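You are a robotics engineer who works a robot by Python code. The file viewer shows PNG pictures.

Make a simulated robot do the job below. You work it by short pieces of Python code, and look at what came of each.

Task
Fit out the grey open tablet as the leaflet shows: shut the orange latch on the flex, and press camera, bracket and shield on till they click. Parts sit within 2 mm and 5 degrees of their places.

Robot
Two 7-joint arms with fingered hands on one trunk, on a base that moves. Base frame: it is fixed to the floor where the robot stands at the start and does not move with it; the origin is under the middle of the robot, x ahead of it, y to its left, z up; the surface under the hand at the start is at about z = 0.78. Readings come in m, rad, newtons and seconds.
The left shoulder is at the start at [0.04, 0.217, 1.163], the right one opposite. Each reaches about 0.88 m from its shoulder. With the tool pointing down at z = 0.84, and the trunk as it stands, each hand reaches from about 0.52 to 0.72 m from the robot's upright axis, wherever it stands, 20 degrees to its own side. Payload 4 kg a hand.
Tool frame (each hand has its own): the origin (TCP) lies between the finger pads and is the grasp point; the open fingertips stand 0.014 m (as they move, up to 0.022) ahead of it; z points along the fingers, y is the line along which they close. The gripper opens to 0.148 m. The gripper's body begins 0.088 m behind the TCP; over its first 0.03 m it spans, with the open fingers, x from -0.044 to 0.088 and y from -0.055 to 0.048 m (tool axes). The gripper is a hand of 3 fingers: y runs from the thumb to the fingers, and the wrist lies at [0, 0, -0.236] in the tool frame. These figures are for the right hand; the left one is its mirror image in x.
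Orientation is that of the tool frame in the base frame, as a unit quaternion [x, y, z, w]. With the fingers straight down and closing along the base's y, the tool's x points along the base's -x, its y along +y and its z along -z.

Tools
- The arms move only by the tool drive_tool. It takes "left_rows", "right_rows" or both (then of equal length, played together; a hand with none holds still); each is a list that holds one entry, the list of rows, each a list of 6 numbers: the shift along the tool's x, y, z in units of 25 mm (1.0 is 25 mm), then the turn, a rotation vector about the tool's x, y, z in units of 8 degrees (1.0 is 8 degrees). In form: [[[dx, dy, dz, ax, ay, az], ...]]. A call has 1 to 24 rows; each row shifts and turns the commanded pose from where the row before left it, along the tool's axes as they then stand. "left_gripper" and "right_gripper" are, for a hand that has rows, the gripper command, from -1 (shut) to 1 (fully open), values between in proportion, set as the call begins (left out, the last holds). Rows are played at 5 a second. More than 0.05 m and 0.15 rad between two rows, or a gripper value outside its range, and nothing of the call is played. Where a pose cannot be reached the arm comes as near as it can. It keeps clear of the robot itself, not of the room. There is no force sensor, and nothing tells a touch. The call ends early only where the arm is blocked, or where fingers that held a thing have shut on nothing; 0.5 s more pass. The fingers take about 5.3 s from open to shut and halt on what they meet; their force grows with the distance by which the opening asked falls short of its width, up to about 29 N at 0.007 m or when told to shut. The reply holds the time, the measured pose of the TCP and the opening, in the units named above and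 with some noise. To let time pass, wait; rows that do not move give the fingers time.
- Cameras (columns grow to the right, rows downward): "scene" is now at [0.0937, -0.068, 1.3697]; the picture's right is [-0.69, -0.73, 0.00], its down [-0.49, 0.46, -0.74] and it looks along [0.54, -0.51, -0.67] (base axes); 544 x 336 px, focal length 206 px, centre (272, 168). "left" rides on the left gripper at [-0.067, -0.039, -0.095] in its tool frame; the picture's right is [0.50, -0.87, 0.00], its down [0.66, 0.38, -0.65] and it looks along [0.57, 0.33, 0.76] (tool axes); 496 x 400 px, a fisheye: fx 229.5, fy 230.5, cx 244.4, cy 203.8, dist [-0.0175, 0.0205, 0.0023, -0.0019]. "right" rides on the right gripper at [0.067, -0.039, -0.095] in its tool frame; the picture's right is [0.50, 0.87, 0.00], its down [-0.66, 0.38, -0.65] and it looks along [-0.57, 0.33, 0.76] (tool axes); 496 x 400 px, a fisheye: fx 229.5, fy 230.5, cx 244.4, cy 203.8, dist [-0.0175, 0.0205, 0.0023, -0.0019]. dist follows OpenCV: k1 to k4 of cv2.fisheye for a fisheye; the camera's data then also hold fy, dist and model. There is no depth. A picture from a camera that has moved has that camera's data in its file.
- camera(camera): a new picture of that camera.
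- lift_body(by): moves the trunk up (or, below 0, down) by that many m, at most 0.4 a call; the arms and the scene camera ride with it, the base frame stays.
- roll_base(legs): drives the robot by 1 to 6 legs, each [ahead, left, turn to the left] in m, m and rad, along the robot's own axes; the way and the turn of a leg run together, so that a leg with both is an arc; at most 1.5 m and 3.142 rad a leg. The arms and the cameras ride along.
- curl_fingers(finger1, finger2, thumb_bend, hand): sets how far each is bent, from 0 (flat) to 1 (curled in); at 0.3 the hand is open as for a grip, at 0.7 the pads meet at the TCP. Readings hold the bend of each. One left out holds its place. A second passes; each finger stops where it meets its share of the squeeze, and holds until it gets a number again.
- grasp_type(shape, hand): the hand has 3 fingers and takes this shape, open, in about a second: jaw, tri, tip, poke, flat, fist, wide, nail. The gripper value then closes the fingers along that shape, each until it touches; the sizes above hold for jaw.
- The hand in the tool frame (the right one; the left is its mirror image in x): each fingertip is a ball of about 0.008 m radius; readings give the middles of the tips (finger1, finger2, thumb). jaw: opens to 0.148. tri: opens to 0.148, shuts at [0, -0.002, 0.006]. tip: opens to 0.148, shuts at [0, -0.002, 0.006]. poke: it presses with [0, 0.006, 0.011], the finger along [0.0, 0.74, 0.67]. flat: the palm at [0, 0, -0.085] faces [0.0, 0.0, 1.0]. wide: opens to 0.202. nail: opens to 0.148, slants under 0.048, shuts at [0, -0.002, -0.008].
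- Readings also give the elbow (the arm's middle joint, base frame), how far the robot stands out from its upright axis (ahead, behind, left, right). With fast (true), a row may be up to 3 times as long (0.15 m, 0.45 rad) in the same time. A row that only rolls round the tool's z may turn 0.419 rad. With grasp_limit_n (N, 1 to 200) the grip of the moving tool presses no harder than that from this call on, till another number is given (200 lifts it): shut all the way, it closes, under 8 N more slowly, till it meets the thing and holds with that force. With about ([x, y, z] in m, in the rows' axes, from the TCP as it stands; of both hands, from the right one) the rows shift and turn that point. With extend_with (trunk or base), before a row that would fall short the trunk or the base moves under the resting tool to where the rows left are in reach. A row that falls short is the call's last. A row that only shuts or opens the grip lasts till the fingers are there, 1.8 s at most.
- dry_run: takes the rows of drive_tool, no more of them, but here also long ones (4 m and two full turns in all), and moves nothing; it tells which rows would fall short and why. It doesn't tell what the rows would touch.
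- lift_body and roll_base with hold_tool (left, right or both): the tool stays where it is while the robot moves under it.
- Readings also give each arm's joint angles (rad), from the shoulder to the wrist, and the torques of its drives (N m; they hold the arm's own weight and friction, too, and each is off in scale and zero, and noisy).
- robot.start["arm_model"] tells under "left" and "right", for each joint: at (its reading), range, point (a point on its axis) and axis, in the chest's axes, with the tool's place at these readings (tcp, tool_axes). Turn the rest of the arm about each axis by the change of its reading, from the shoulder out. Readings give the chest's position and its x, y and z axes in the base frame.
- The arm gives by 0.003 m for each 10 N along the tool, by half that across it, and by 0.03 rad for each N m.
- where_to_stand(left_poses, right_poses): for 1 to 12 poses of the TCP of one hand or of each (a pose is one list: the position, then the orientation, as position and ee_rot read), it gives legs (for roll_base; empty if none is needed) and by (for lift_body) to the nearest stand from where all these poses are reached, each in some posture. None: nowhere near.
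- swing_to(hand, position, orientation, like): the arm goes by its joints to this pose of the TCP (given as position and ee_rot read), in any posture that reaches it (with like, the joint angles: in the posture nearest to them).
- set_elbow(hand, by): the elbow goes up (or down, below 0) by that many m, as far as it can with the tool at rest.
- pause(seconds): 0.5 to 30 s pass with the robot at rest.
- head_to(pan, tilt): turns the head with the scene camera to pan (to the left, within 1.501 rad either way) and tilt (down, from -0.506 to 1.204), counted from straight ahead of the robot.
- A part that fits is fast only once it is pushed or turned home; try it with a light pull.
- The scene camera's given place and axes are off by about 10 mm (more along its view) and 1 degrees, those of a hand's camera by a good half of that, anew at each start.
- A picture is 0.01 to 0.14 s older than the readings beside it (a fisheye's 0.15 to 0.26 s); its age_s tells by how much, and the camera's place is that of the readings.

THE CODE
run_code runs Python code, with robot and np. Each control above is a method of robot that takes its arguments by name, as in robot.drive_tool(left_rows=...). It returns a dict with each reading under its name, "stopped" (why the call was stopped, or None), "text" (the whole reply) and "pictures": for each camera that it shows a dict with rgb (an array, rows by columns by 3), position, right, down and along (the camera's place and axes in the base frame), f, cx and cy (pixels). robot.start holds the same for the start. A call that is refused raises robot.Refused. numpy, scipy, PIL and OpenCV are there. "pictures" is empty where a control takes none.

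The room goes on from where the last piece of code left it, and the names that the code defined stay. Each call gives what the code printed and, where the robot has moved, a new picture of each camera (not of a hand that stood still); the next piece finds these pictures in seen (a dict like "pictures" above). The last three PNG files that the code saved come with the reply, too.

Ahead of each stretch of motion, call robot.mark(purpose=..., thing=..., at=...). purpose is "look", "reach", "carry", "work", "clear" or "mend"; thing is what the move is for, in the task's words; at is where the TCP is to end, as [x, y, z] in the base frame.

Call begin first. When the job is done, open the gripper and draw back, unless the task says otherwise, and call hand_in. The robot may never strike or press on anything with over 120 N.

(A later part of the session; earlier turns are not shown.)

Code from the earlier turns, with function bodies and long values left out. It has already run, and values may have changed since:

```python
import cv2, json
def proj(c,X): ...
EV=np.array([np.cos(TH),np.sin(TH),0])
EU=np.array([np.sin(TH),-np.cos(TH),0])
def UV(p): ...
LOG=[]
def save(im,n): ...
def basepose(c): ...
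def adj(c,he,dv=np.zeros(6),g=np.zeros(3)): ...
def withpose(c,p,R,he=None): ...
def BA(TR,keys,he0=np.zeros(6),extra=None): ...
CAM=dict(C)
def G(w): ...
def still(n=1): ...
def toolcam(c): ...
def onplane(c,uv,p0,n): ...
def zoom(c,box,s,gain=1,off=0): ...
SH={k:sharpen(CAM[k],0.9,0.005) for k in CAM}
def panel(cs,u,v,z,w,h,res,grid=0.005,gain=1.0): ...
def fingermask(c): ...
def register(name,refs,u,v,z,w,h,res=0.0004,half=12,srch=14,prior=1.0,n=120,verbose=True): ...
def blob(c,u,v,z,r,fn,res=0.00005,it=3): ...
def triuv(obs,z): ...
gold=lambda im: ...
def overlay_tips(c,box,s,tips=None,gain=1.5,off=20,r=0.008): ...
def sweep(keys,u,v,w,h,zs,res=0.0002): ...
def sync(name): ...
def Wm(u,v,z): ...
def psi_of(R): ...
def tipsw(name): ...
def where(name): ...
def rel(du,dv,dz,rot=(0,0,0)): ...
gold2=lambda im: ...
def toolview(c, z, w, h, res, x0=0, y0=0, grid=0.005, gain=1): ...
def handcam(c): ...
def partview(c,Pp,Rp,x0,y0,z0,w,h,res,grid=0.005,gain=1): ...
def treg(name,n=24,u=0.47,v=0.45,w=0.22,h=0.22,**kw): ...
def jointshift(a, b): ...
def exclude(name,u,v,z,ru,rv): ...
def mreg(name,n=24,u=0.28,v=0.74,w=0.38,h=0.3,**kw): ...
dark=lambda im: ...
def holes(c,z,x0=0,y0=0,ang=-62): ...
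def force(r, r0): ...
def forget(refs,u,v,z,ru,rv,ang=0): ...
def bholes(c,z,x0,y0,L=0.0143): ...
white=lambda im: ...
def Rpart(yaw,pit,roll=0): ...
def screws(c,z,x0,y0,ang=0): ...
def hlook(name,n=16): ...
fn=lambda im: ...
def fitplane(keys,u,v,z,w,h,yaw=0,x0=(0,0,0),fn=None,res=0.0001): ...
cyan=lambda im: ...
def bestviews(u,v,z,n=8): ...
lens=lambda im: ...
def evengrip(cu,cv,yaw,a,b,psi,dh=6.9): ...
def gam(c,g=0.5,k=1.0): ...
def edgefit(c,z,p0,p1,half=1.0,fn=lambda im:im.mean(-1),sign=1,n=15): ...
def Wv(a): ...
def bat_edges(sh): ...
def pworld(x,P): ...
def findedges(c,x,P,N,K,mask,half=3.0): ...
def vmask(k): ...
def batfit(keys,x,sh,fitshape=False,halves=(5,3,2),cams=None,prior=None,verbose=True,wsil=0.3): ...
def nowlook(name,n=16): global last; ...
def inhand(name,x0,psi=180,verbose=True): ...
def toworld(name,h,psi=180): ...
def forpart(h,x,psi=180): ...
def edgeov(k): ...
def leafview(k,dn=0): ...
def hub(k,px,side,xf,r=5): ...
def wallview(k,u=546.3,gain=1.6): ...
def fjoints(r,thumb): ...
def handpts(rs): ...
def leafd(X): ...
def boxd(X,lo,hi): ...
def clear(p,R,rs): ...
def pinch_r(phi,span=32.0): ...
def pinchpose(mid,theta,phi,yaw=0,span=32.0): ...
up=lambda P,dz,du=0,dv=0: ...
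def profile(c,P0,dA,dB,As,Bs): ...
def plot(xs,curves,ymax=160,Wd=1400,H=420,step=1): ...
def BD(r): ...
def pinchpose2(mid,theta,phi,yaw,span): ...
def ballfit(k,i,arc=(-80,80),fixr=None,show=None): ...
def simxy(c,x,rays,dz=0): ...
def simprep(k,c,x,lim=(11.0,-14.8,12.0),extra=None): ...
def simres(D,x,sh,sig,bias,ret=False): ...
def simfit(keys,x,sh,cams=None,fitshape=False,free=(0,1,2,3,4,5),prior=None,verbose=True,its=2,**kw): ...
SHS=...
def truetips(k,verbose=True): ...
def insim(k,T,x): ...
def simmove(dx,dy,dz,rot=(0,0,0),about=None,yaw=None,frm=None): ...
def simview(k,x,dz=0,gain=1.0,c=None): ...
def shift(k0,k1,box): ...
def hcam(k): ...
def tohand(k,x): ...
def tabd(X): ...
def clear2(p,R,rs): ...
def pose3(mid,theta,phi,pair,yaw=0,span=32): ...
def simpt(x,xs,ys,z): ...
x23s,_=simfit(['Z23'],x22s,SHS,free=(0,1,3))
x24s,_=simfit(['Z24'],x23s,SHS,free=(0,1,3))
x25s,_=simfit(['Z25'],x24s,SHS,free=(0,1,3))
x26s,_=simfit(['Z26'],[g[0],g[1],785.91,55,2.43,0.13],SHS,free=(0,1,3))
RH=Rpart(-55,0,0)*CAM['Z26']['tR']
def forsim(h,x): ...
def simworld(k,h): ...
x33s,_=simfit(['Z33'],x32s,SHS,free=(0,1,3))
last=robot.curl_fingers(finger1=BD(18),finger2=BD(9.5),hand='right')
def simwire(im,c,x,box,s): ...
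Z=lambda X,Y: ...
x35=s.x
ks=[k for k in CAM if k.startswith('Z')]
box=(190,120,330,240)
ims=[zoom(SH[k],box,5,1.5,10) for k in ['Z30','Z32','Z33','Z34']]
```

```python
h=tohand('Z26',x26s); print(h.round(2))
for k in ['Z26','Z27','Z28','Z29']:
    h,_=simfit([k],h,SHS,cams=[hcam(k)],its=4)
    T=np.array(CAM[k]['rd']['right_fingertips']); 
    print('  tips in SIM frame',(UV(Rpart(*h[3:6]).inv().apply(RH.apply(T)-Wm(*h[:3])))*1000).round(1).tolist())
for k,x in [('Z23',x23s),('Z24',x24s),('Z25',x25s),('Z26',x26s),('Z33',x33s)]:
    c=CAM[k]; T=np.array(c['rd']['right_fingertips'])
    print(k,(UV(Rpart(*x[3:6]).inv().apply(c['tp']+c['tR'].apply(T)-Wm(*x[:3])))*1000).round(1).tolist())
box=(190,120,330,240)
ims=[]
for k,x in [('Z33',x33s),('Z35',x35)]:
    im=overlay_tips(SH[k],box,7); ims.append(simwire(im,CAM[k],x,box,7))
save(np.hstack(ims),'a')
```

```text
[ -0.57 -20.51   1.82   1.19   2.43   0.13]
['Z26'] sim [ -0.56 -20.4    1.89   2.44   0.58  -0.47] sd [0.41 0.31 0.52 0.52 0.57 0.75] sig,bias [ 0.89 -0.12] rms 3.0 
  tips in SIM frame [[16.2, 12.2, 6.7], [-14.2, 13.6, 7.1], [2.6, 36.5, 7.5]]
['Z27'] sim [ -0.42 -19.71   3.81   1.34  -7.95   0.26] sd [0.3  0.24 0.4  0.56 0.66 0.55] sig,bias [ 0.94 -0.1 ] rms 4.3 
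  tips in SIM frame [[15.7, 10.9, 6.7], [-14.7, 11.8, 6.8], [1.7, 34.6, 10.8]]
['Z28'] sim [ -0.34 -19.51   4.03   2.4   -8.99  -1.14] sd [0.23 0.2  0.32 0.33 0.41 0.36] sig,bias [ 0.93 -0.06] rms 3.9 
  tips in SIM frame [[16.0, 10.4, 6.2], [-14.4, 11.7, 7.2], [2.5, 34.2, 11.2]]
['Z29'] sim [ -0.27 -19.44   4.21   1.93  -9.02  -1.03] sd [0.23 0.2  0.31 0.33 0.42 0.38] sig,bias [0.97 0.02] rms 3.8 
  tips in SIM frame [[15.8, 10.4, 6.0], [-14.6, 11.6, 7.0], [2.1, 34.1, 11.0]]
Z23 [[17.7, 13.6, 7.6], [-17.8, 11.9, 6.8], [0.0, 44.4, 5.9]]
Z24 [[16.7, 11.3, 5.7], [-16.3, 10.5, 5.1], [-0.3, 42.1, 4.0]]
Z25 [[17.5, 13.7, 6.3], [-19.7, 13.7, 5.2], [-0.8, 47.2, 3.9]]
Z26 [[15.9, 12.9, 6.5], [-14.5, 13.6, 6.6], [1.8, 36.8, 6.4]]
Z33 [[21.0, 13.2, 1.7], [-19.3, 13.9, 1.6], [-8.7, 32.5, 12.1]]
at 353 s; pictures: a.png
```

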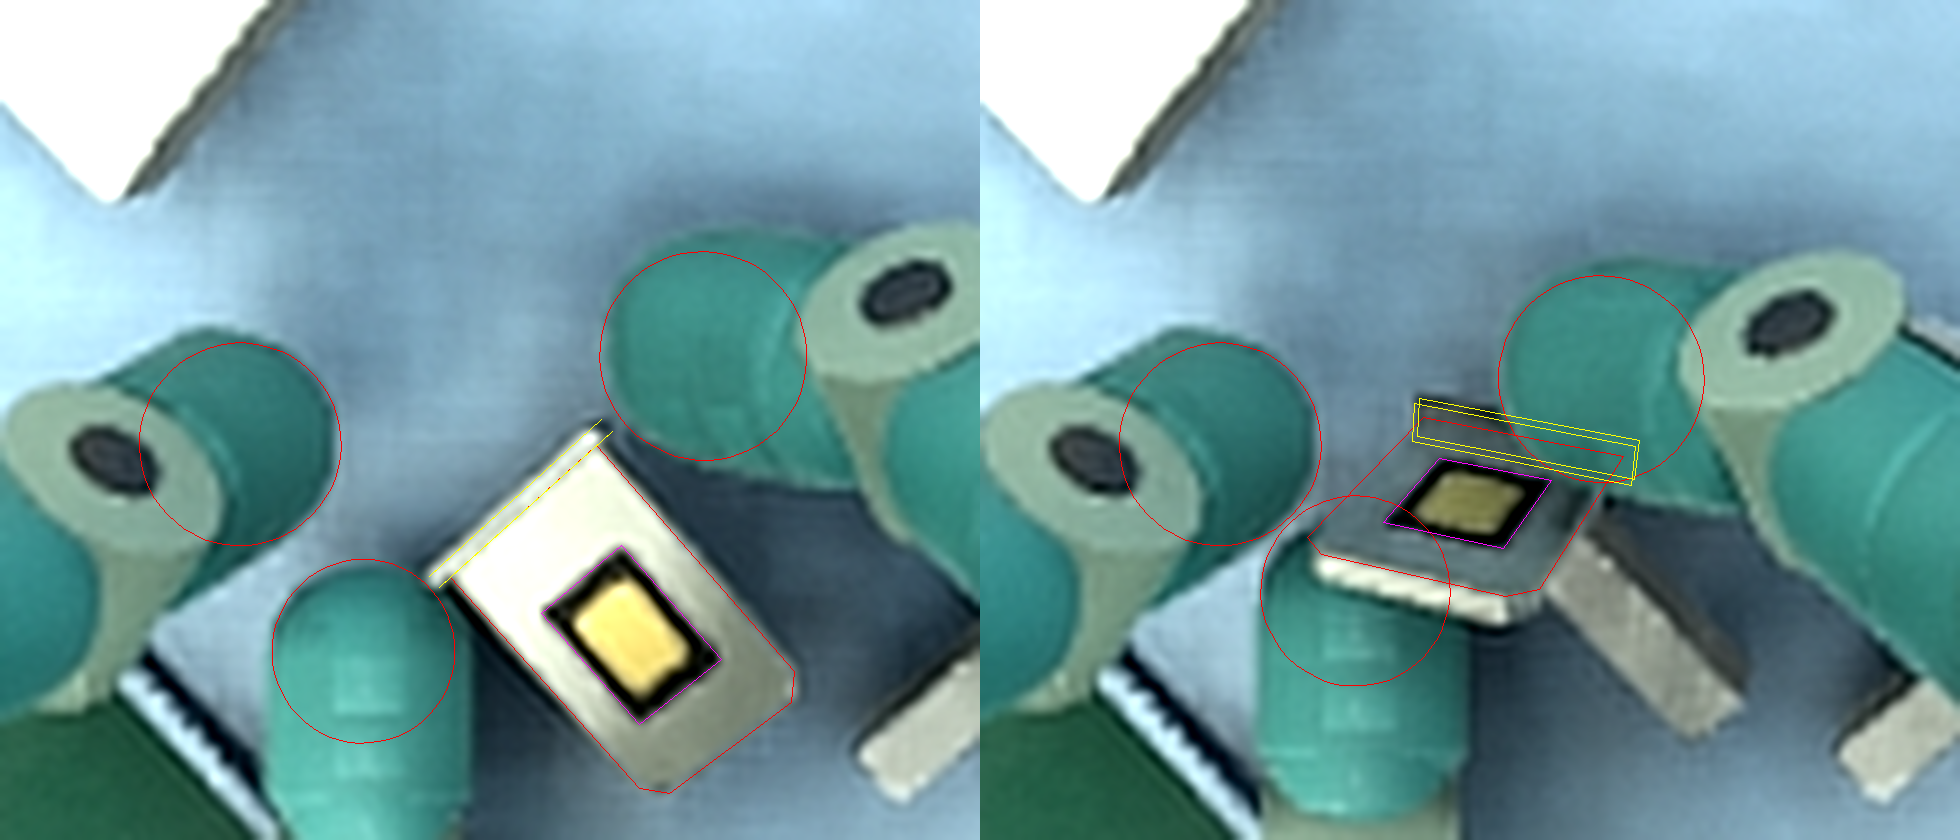

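```python
def plog(t0,t1):
    for h_,cm,r in LOG:
        if t0<=r['time_s']<=t1:
            T=np.array(r['right_fingertips'])*1000
            print(r['time_s'],r['right_shape'],(UV(cm[0])*1000).round(1),'open',r['right_opening'],'r',np.hypot(T[:,0],T[:,1]).round(1),'z',T[:,2].round(1),r['right_bend'],r['text'].split('time_s')[0][:100])
    print()
plog(303,337); plog(129,134); plog(157,162); plog(180,188); plog(199,205); plog(106,112); plog(62,77); plog(221,230); plog(238,243); plog(257,261)
```

```text
304.1 nail [193.7 713.1 784.2] open 0.0299 r [22.5 22.4 22.6] z [-7.6 -7.8 -7.6] [0.67, 0.67, 0.55] 
304.8 nail [193.7 713.1 783.2] open 0.0299 r [22.5 22.4 22.6] z [-7.6 -7.8 -7.6] [0.67, 0.67, 0.55] 
305.8 nail [193.7 713.1 783.2] open 0.0151 r [13.1 14.2 14.5] z [-9.5 -8.9 -8.8] [0.72, 0.72, 0.59] 
307.5 nail [193.7 713.1 788.7] open 0.0079 r [12.7 11.4 11.6] z [-8.2 -8.5 -7.4] [0.72, 0.73, 0.61] 
308.9 nail [192.3 713.2 792.6] open 0.0274 r [22.1 22.7 22.1] z [-8.8 -8.5 -8.2] [0.68, 0.68, 0.55] 
310.7 nail [187.3 726.6 783. ] open 0.0268 r [20.3 21.1 21.1] z [-8.7 -7.9 -8.3] [0.69, 0.68, 0.56] 
312.2 nail [187.2 726.9 783. ] open 0.0221 r [19.3 19.4 18.6] z [-8.4 -7.8 -8.3] [0.69, 0.69, 0.57] 
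314.2 nail [185.1 728.5 783.1] open 0.0266 r [21.1 21.5 22.2] z [-8.8 -6.6 -7.8] [0.68, 0.67, 0.56] 
319.8 nail [185.1 729.  782.9] open 0.0203 r [16.9 17.  16.1] z [-8.8 -9.1 -9.7] [0.71, 0.71, 0.59] 
322.0 nail [185.1 729.  789.9] open 0.0199 r [16.9 17.  16.1] z [-8.8 -9.1 -9.7] [0.71, 0.71, 0.59] 
327.9 nail [145.4 719.5 795.7] open 0.0199 r [16.9 17.  16.1] z [-8.8 -9.1 -9.7] [0.71, 0.71, 0.59] 
332.0 nail [145.7 720.1 792.1] open 0.0199 r [16.9 17.  16.1] z [-8.8 -9.1 -9.7] [0.71, 0.71, 0.59] 
334.0 nail [145.7 720.1 792.1] open 0.0267 r [21.7 21.8 21.9] z [-8.2 -8.2 -7.6] [0.67, 0.68, 0.56] 
334.8 nail [145.7 720.1 800.1] open 0.027 r [21.7 21.8 21.9] z [-8.2 -8.2 -7.6] [0.67, 0.68, 0.56] 
336.6 nail [136.6 718.6 818.1] open 0.027 r [21.7 21.8 21.9] z [-8.2 -8.2 -7.6] [0.67, 0.68, 0.56] 

130.3 nail [353.8 684.4 793.9] open 0.0237 r [20.1 19.5 20.1] z [-8.7 -7.9 -7.3] [0.69, 0.69, 0.57] 
131.6 nail [354.7 684.7 793.2] open 0.0171 r [18.1 14.8 16.3] z [-8.3 -8.8 -8.6] [0.7, 0.72, 0.59] 
133.0 nail [354.7 681.7 809.2] open 0.0159 r [18.1 13.8 16.3] z [-8.3 -8.3 -8.6] [0.7, 0.72, 0.59] 

158.0 nail [195.6 659.  784.3] open 0.0238 r [19.  19.8 19.6] z [-7.4 -8.  -8.3] [0.69, 0.69, 0.57] 
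159.5 nail [195.6 659.4 784.3] open 0.0173 r [16.8 14.9 17. ] z [-8.2 -9.1 -8.3] [0.71, 0.72, 0.58] 
161.0 nail [195.6 659.4 800.3] open 0.017 r [16.8 15.  17. ] z [-8.2 -9.2 -8.3] [0.71, 0.72, 0.58] 

181.6 nail [125.  713.7 784.4] open 0.018 r [16.2 16.5 16.9] z [-8.4 -8.4 -8. ] [0.71, 0.71, 0.58] 
182.9 nail [125.  713.7 784.4] open 0.0117 r [14.9 12.8 14.4] z [-7.8 -7.8 -8.4] [0.72, 0.72, 0.6] 
184.5 nail [125.  713.7 800.4] open 0.011 r [14.9 11.9 14.4] z [-7.8 -7.5 -8.4] [0.72, 0.72, 0.6] 
187.4 nail [308.8 465.8 822. ] open 0.011 r [13.2 11.9 14.4] z [-8.2 -7.5 -8.4] [0.72, 0.72, 0.6] 

199.3 nail [259.7 695.9 796. ] open 0.0175 r [16.2 16.5 17.1] z [-9.2 -8.1 -7.7] [0.71, 0.71, 0.59] 
200.7 nail [259.7 695.8 784.3] open 0.0175 r [16.2 16.5 17.1] z [-9.2 -8.1 -7.7] [0.71, 0.71, 0.59] 
201.9 nail [259.7 695.8 782.8] open 0.0176 r [16.2 15.8 17.1] z [-9.2 -7.9 -7.7] [0.71, 0.71, 0.59] 
202.9 nail [259.7 695.8 782.8] open 0.0125 r [13.8 13.7 14.2] z [-7.8 -9.3 -9.2] [0.72, 0.72, 0.6] 
204.3 nail [259.1 695.6 798.2] open 0.0117 r [13.8 13.7 12.5] z [-7.8 -9.3 -7.6] [0.72, 0.72, 0.6] 

106.3 nail [384.3 747.3 795. ] open 0.0297 r [22.  21.8 23.5] z [-8.1 -8.4 -7.9] [0.67, 0.67, 0.56] 
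108.0 nail [382.8 751.5 784.7] open 0.0256 r [21.4 20.9 21. ] z [-8.4 -8.  -7.6] [0.68, 0.68, 0.56] 
109.7 nail [383.  751.5 784.1] open 0.0188 r [15.6 16.8 17.5] z [-8.8 -9.1 -9.6] [0.71, 0.71, 0.58] 
111.1 nail [383.5 751.5 800.1] open 0.0161 r [13.8 16.  16.2] z [-9.4 -8.7 -8.5] [0.72, 0.71, 0.59] 

62.8 nail [382.5 651.5 803. ] open 0.0313 r [23.2 24.8 23.4] z [-8.2 -8.3 -8.7] [0.66, 0.66, 0.55] 
64.5 nail [382.8 651.6 787.5] open 0.0313 r [23.2 24.8 23.4] z [-8.2 -8.3 -8.7] [0.66, 0.66, 0.55] 
66.7 nail [383.4 651.  787.8] open 0.0002 r [6.7 7.6 8. ] z [-6.8 -6.7 -7.5] [0.74, 0.74, 0.64] 
69.0 nail [383.1 651.  793.8] open 0.0002 r [6.7 7.6 7.8] z [-6.8 -6.7 -6.7] [0.74, 0.74, 0.64] 
70.2 nail [383.1 651.  793.8] open 0.0293 r [22.9 22.9 22.9] z [-8.5 -8.2 -7.9] [0.67, 0.67, 0.55] 
71.6 nail [383.5 651.  785.8] open 0.0294 r [22.9 22.9 22.9] z [-8.5 -8.2 -7.9] [0.67, 0.67, 0.55] 
72.5 nail [383.5 651.  784.5] open 0.0294 r [22.9 22.9 22.9] z [-8.5 -8.2 -7.9] [0.67, 0.67, 0.55] 
73.5 nail [383.5 650.7 783.5] open 0.0293 r [22.9 22.9 22.9] z [-8.5 -8.2 -7.9] [0.67, 0.67, 0.55] 
74.9 nail [383.  650.7 783.8] open 0.0205 r [17.9 18.5 18.6] z [-7.9 -9.2 -8.1] [0.7, 0.7, 0.58] 
76.4 nail [383.  650.7 799.8] open 0.0202 r [17.9 17.7 18.6] z [-7.9 -8.7 -8.1] [0.7, 0.71, 0.58] 

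221.4 nail [199.  776.7 826. ] open 0.0567 r [36.4 35.7 35.5] z [-2.7 -2.8 -2.3] [0.56, 0.57, 0.46] 
223.2 nail [199. 777. 796.] open 0.0643 r [39.9 40.6 40.2] z [2.2 2.  2.3] [0.53, 0.53, 0.47] 
224.5 nail [199.2 777.  795.7] open 0.0539 r [33.1 32.5 33.6] z [-6.6 -6.9 -5.5] [0.6, 0.6, 0.43] 
226.8 nail [199.3 777.1 793.6] open 0.0611 r [38.4 39.  37.7] z [-0.5  0.2 -0.6] [0.55, 0.55, 0.46] 
228.4 nail [199.3 777.1 793.6] open 0.0488 r [33.7 25.6 31.3] z [-5.2 -9.9 -5.6] [0.59, 0.65, 0.51] 

238.6 jaw [198.7 756.1 800.8] open 0.0665 r [40.3 41.  41.4] z [5.7 6.1 5.7] [0.52, 0.52, 0.52] 
239.8 jaw [198.7 756.1 799.7] open 0.0538 r [34.1 33.  36. ] z [5.5 5.7 5.5] [0.56, 0.56, 0.55] 
241.3 jaw [199.1 755.2 812.3] open 0.0499 r [25.5 24.9 38.3] z [5.8 3.4 5.9] [0.61, 0.62, 0.54] 

257.5 jaw [195.5 825.9 800.7] open 0.0631 r [38.4 39.4 38.9] z [5.6 5.7 5.6] [0.53, 0.53, 0.53] 
259.6 jaw [195.5 825.9 800.7] open 0.0498 r [27.  27.  37.1] z [4.5 5.  6.5] [0.6, 0.6, 0.54] 
260.9 jaw [195.7 823.8 813.6] open 0.0496 r [25.4 25.4 37.1] z [5.3 4.8 6.5] [0.61, 0.61, 0.54]
at 353 s; pictures: none, as the robot has not moved
```

```python
print(bestviews(546.4,507,809,14))
ks=[k for k in CAM if UV(CAM[k]['position'])[0]>0.556]
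print([(k,(UV(CAM[k]['position'])*1000).round().tolist()) for k in ks])
save(zoom(SH['Z6'],(0,0,496,400),2,1.3,0),'a')
save(cv2.resize(robot.start['pictures']['scene']['rgb'],None,fx=2.5,fy=2.5,interpolation=cv2.INTER_CUBIC),'b')
```

```text
[(145, 'Z6', [70.0, -70.0, 106.0]), (158, 'P7', [-87.0, -89.0, 97.0]), (159, 'P6', [-87.0, -89.0, 99.0]), (162, 'P5', [-89.0, -89.0, 102.0]), (166, 'P3', [30.0, -128.0, 102.0]), (169, 'P2', [30.0, -129.0, 106.0]), (170, 'K14', [-25.0, -116.0, 121.0]), (174, 'P8', [-101.0, -71.0, 122.0]), (178, 'P1', [30.0, -130.0, 119.0]), (180, 'P4', [-105.0, -90.0, 115.0]), (207, 'T1', [-75.0, -118.0, 152.0]), (245, 'T2', [-186.0, -32.0, 155.0]), (245, 'T3', [-187.0, -34.0, 155.0]), (292, 'U11', [-238.0, -115.0, 122.0])]
[('A1', [700.0, 327.0, 1015.0]), ('B1', [921.0, 351.0, 989.0]), ('C1', [758.0, 419.0, 1038.0]), ('P1', [576.0, 377.0, 928.0]), ('P2', [577.0, 378.0, 915.0]), ('P3', [576.0, 379.0, 911.0]), ('Z6', [616.0, 437.0, 915.0])]
at 353 s; pictures: a.png, b.png
```

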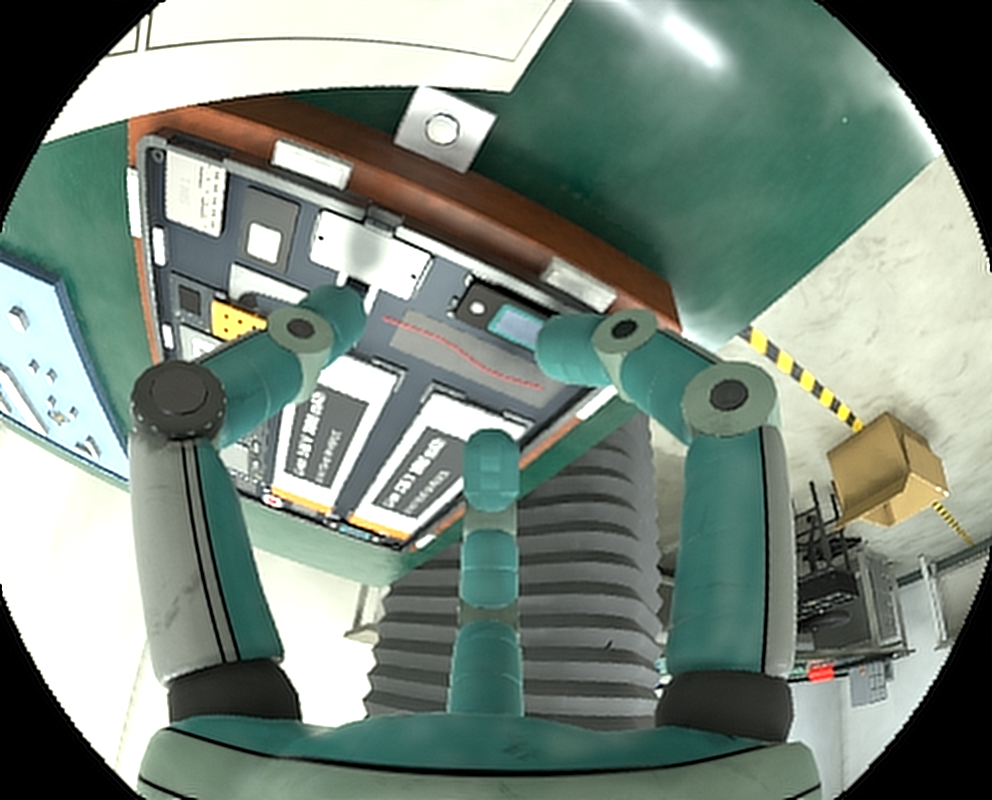

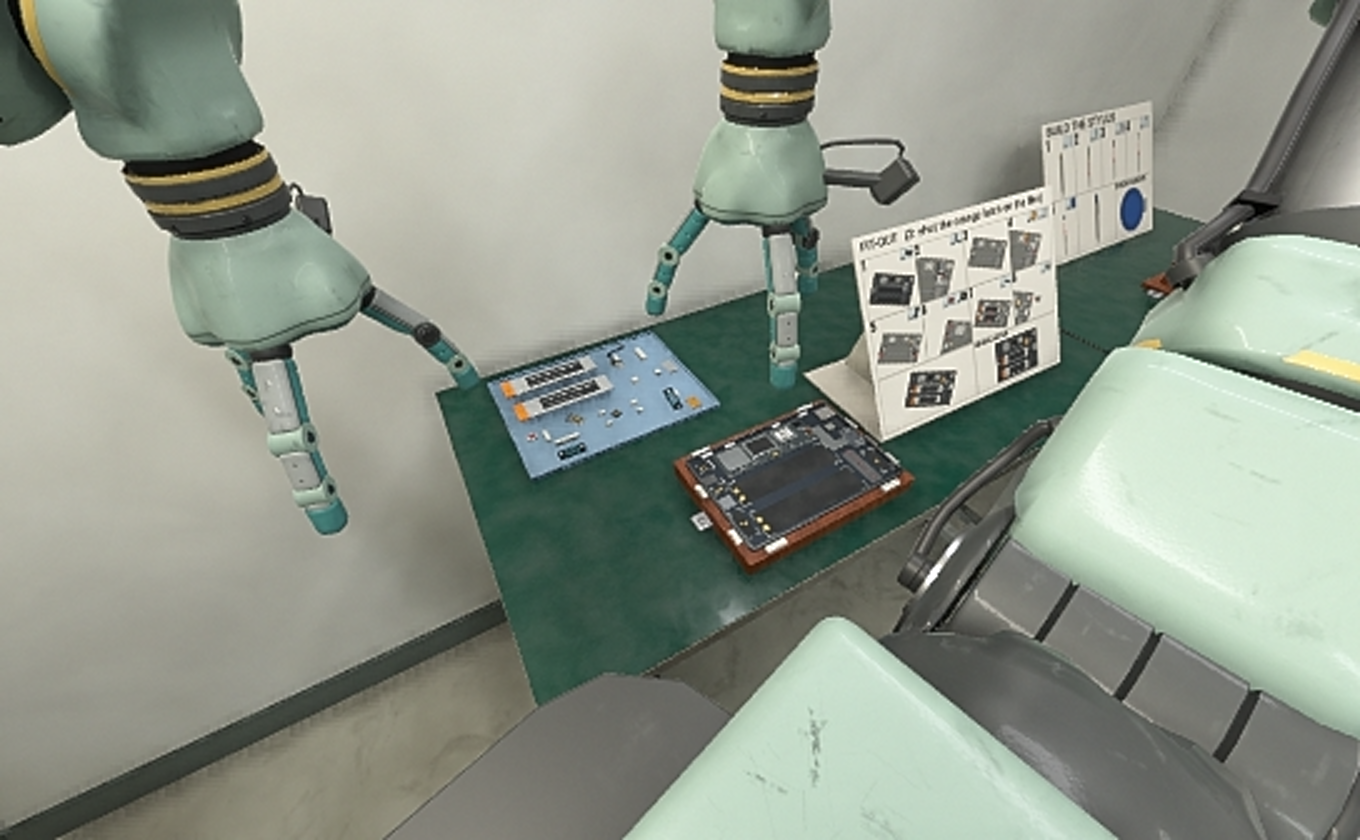

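```python
save(zoom(SH['Z6'],(55,45,135,125),12,1.8,0),'a')
save(np.vstack([wallview('Z6',546.3,2.2),wallview('P3',546.3,2.2)]),'b')
c=robot.start['pictures']['scene']; im=c['rgb'][40:210,270:430]; save(cv2.resize(im,None,fx=7,fy=7,interpolation=cv2.INTER_CUBIC),'c')
```

```text
at 353 s; pictures: a.png, b.png, c.png
```

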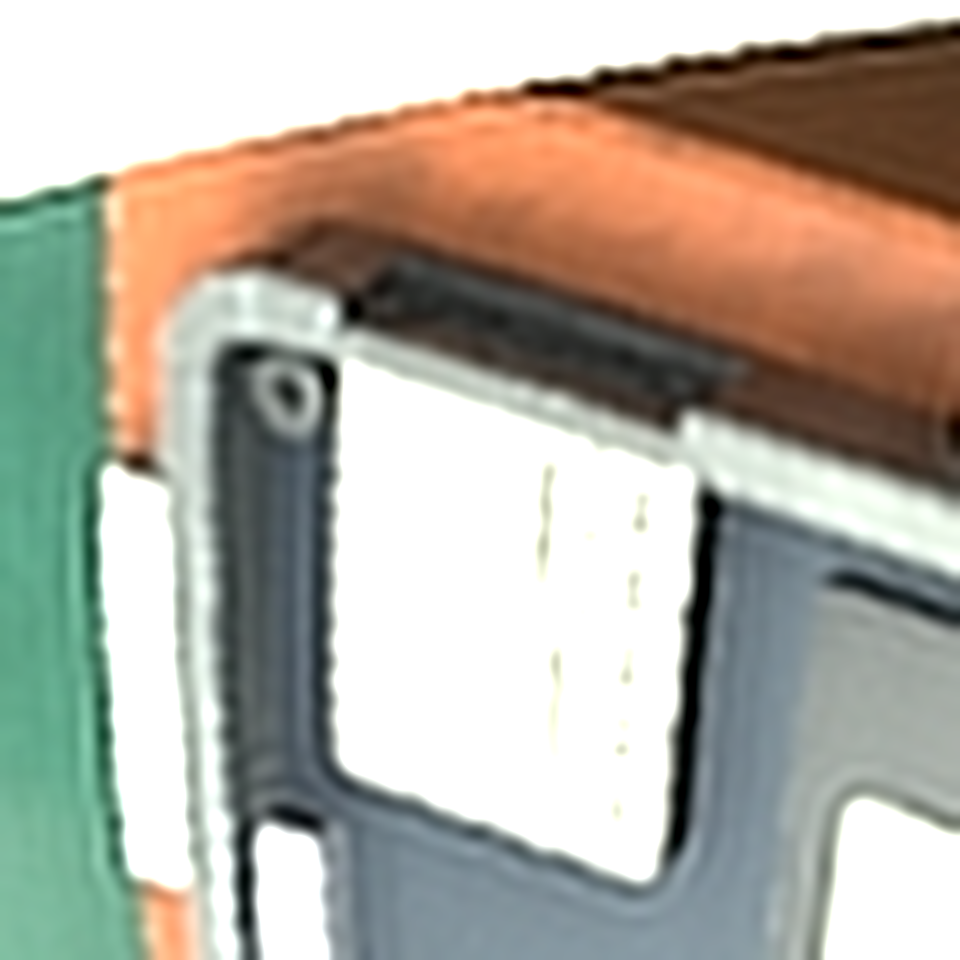

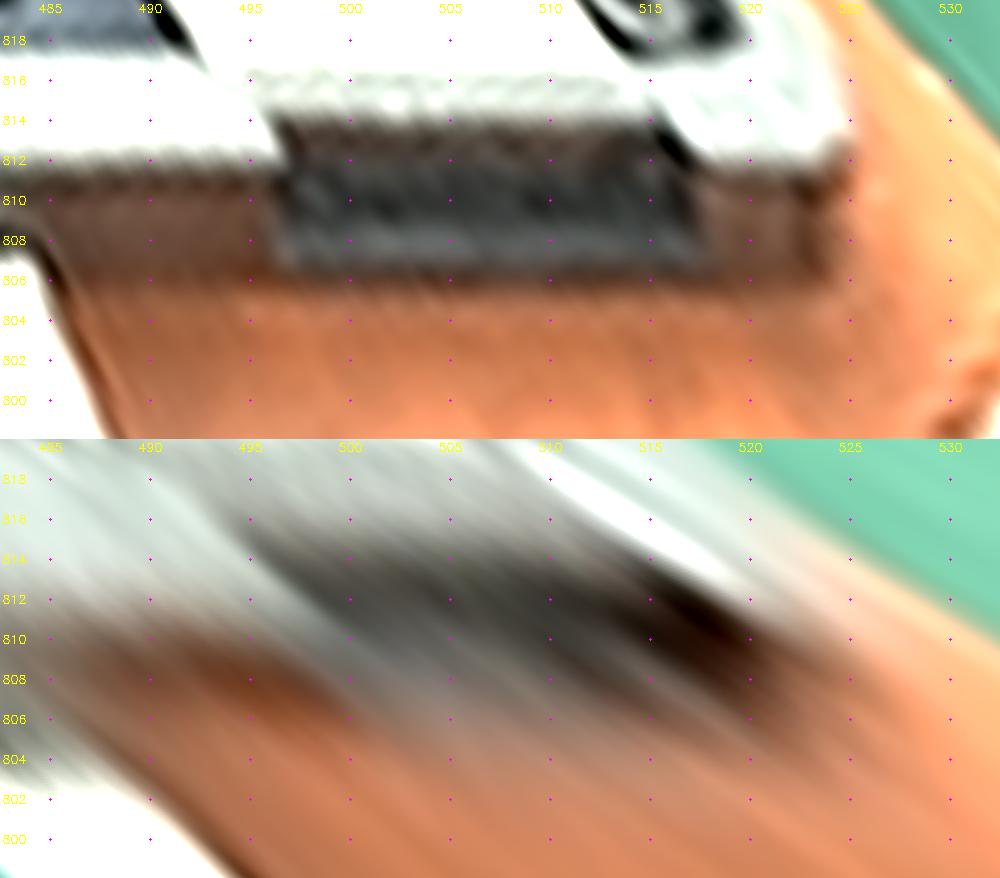

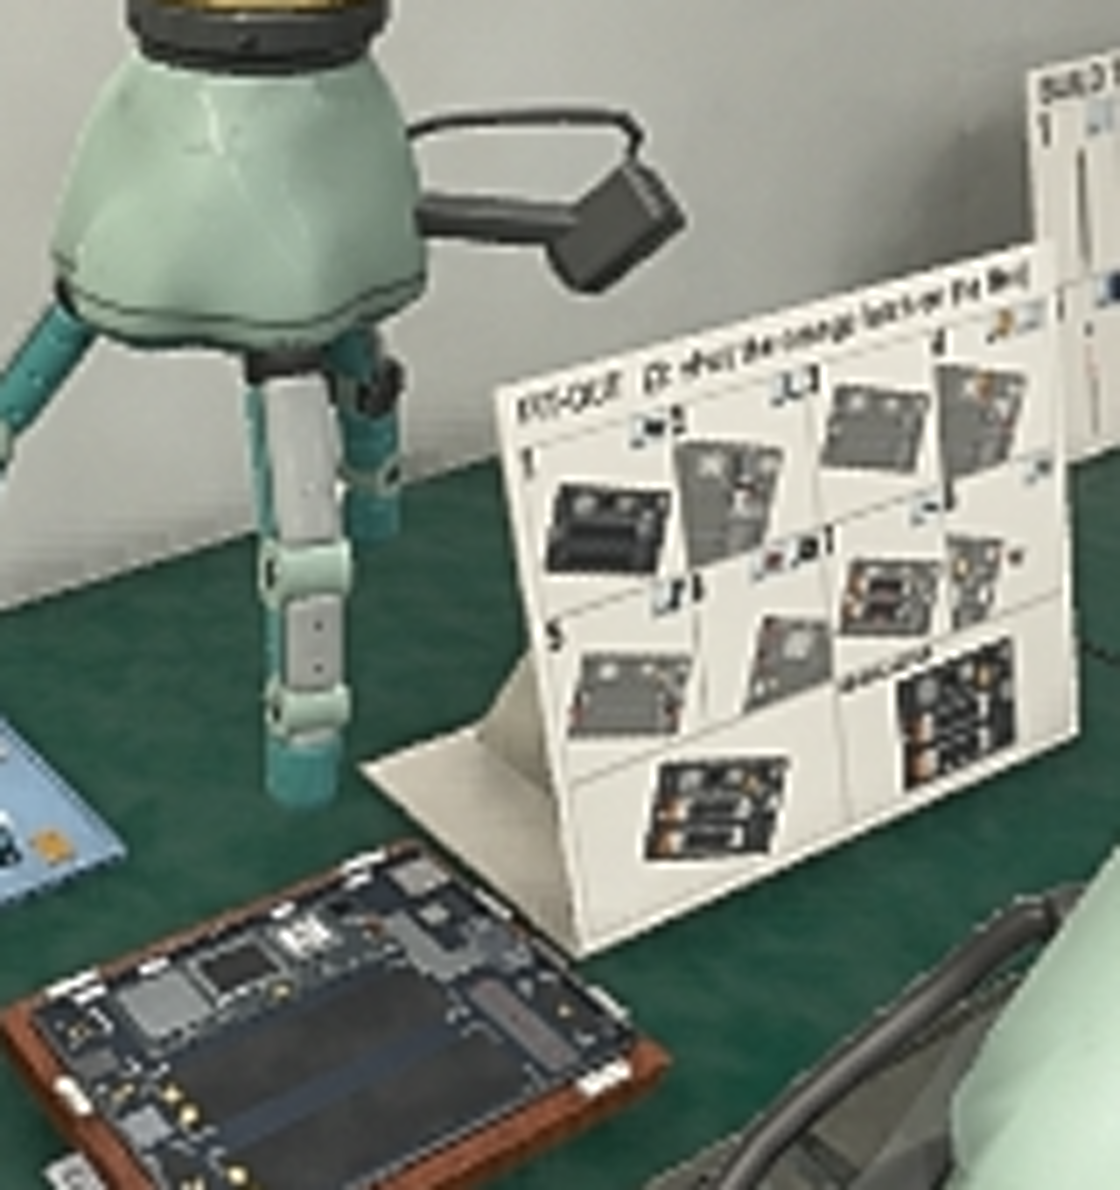

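```python
save(panel(['P7','K14'],0.530,0.507,0.8105,0.06,0.06,0.00008,0.005,1.2),'a')
save(panel(['P3','Z6'],0.530,0.507,0.8105,0.06,0.06,0.00008,0.005,1.2),'b')
save(panel(['T2','P8'],0.530,0.507,0.8105,0.06,0.06,0.00008,0.005,1.2),'c')
```

```text
at 353 s; pictures: a.png, b.png, c.png
```

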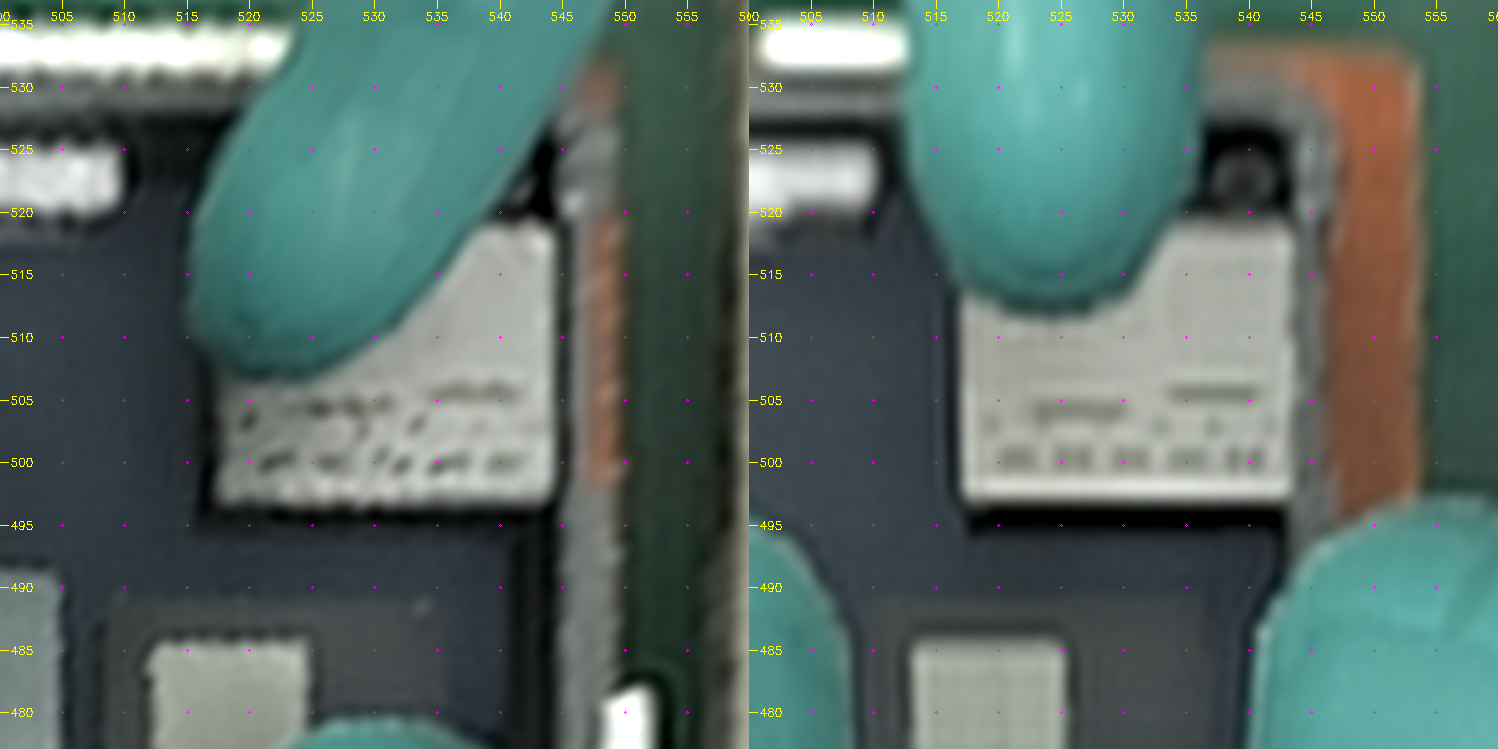

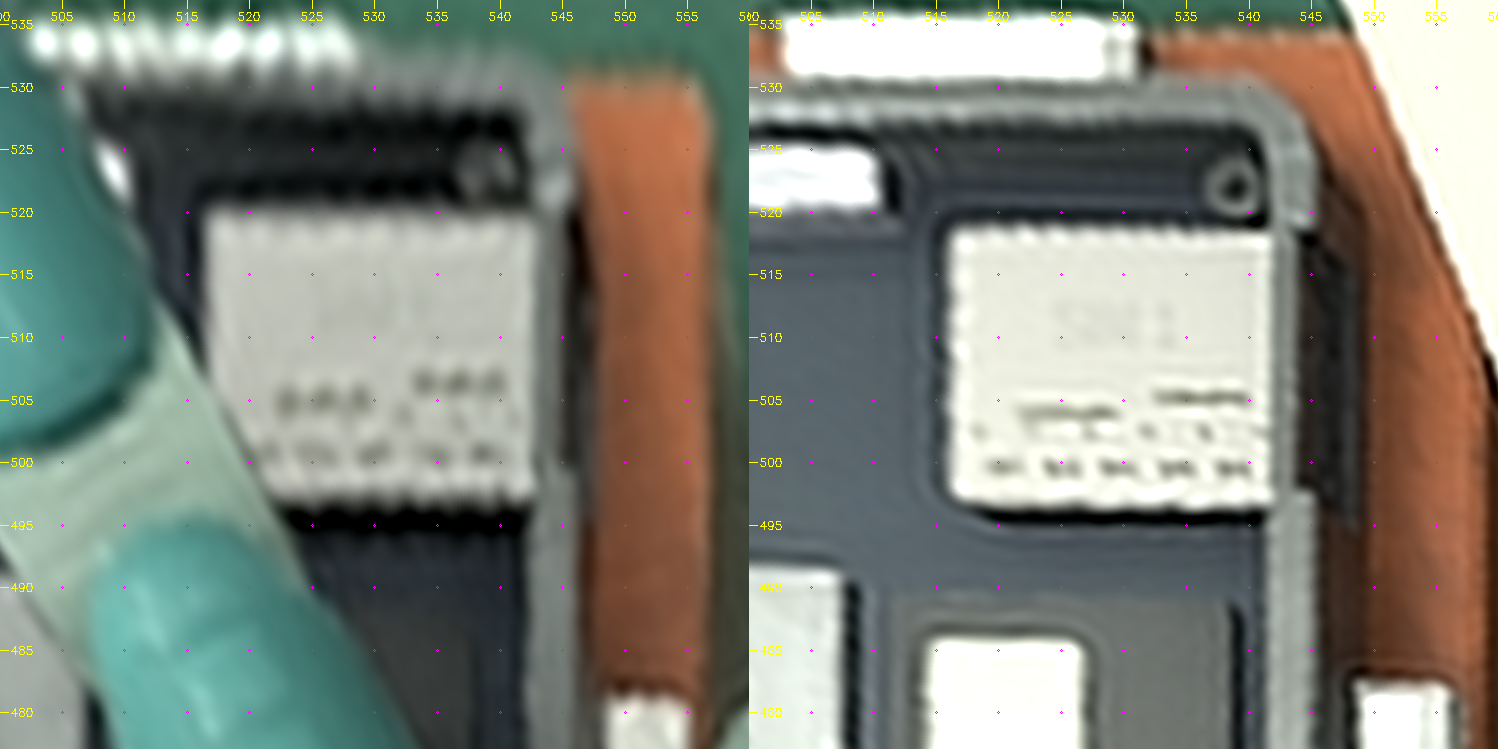

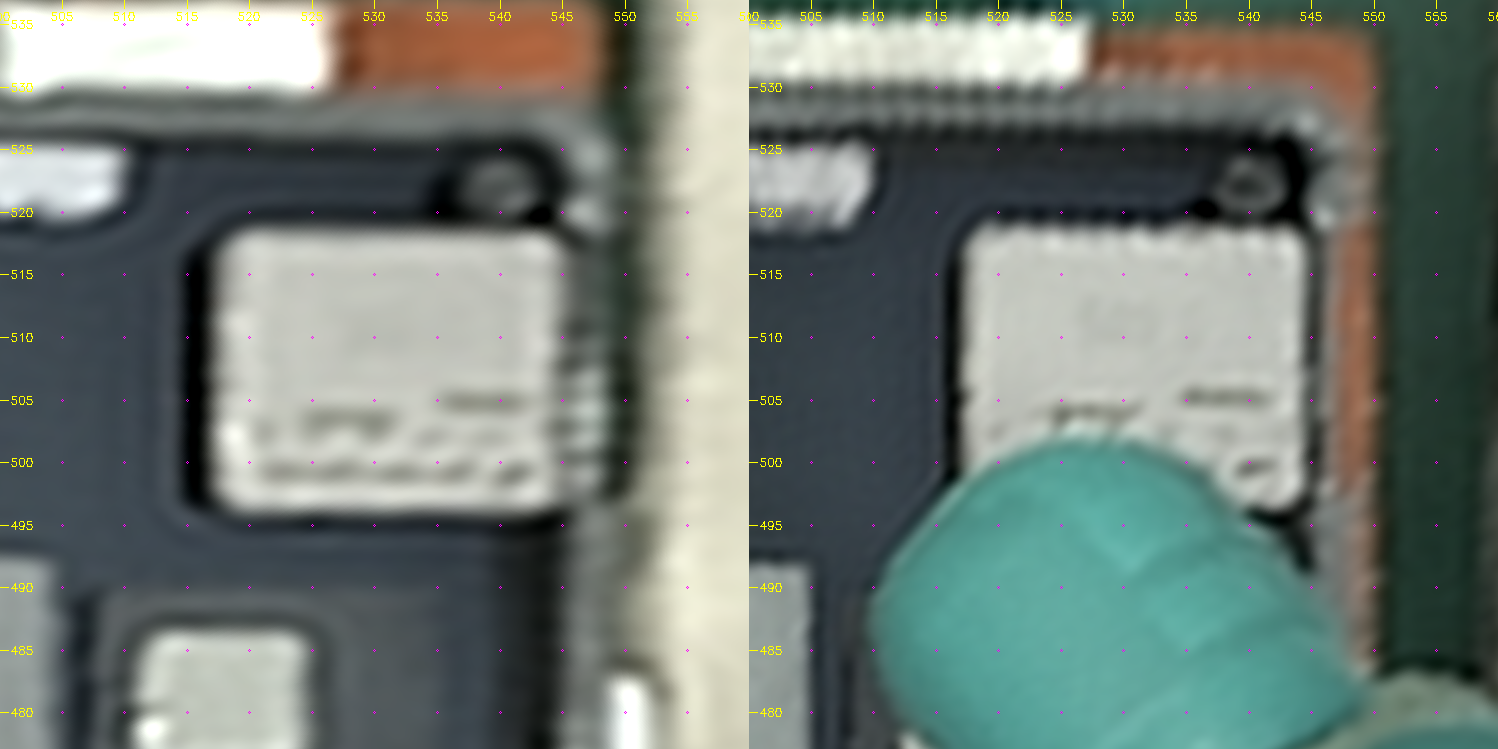

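```python
def tipcrop(k,i,w=34,s=10,gain=1.6):
    c=CAM[k]; t=np.array(c['rd']['right_fingertips'])[i]; q=proj(toolcam(c),t)[0].round().astype(int)
    box=(max(q[0]-w,0),max(q[1]-w,0),max(q[0]-w,0)+2*w,max(q[1]-w,0)+2*w)
    return overlay_tips(SH[k],box,s,gain=gain,off=0)
for k in ['A1','T1','T2','T3']:
    if 'rd' in CAM[k]: print(k,CAM[k]['rd']['right_fingertips'])
save(np.vstack([np.hstack([tipcrop(k,i,30,8) for i in (2,1,0)]) for k in ['T2','Y6','Z30']]),'a')
save(np.vstack([np.hstack([tipcrop(k,i,30,8) for i in (2,1,0)]) for k in ['Q1','X1','Z32']]),'b')
```

```text
A1 [[0.0703, 0.0411, 0.0065], [-0.0714, 0.0417, 0.0058], [0.0, -0.0821, 0.0058]]
T1 [[0.0703, 0.0411, 0.0065], [-0.0714, 0.0417, 0.0058], [0.0, -0.0821, 0.0058]]
T2 [[0.0703, 0.0411, 0.0065], [-0.0714, 0.0417, 0.0058], [0.0, -0.0821, 0.0058]]
at 353 s; pictures: a.png, b.png
```

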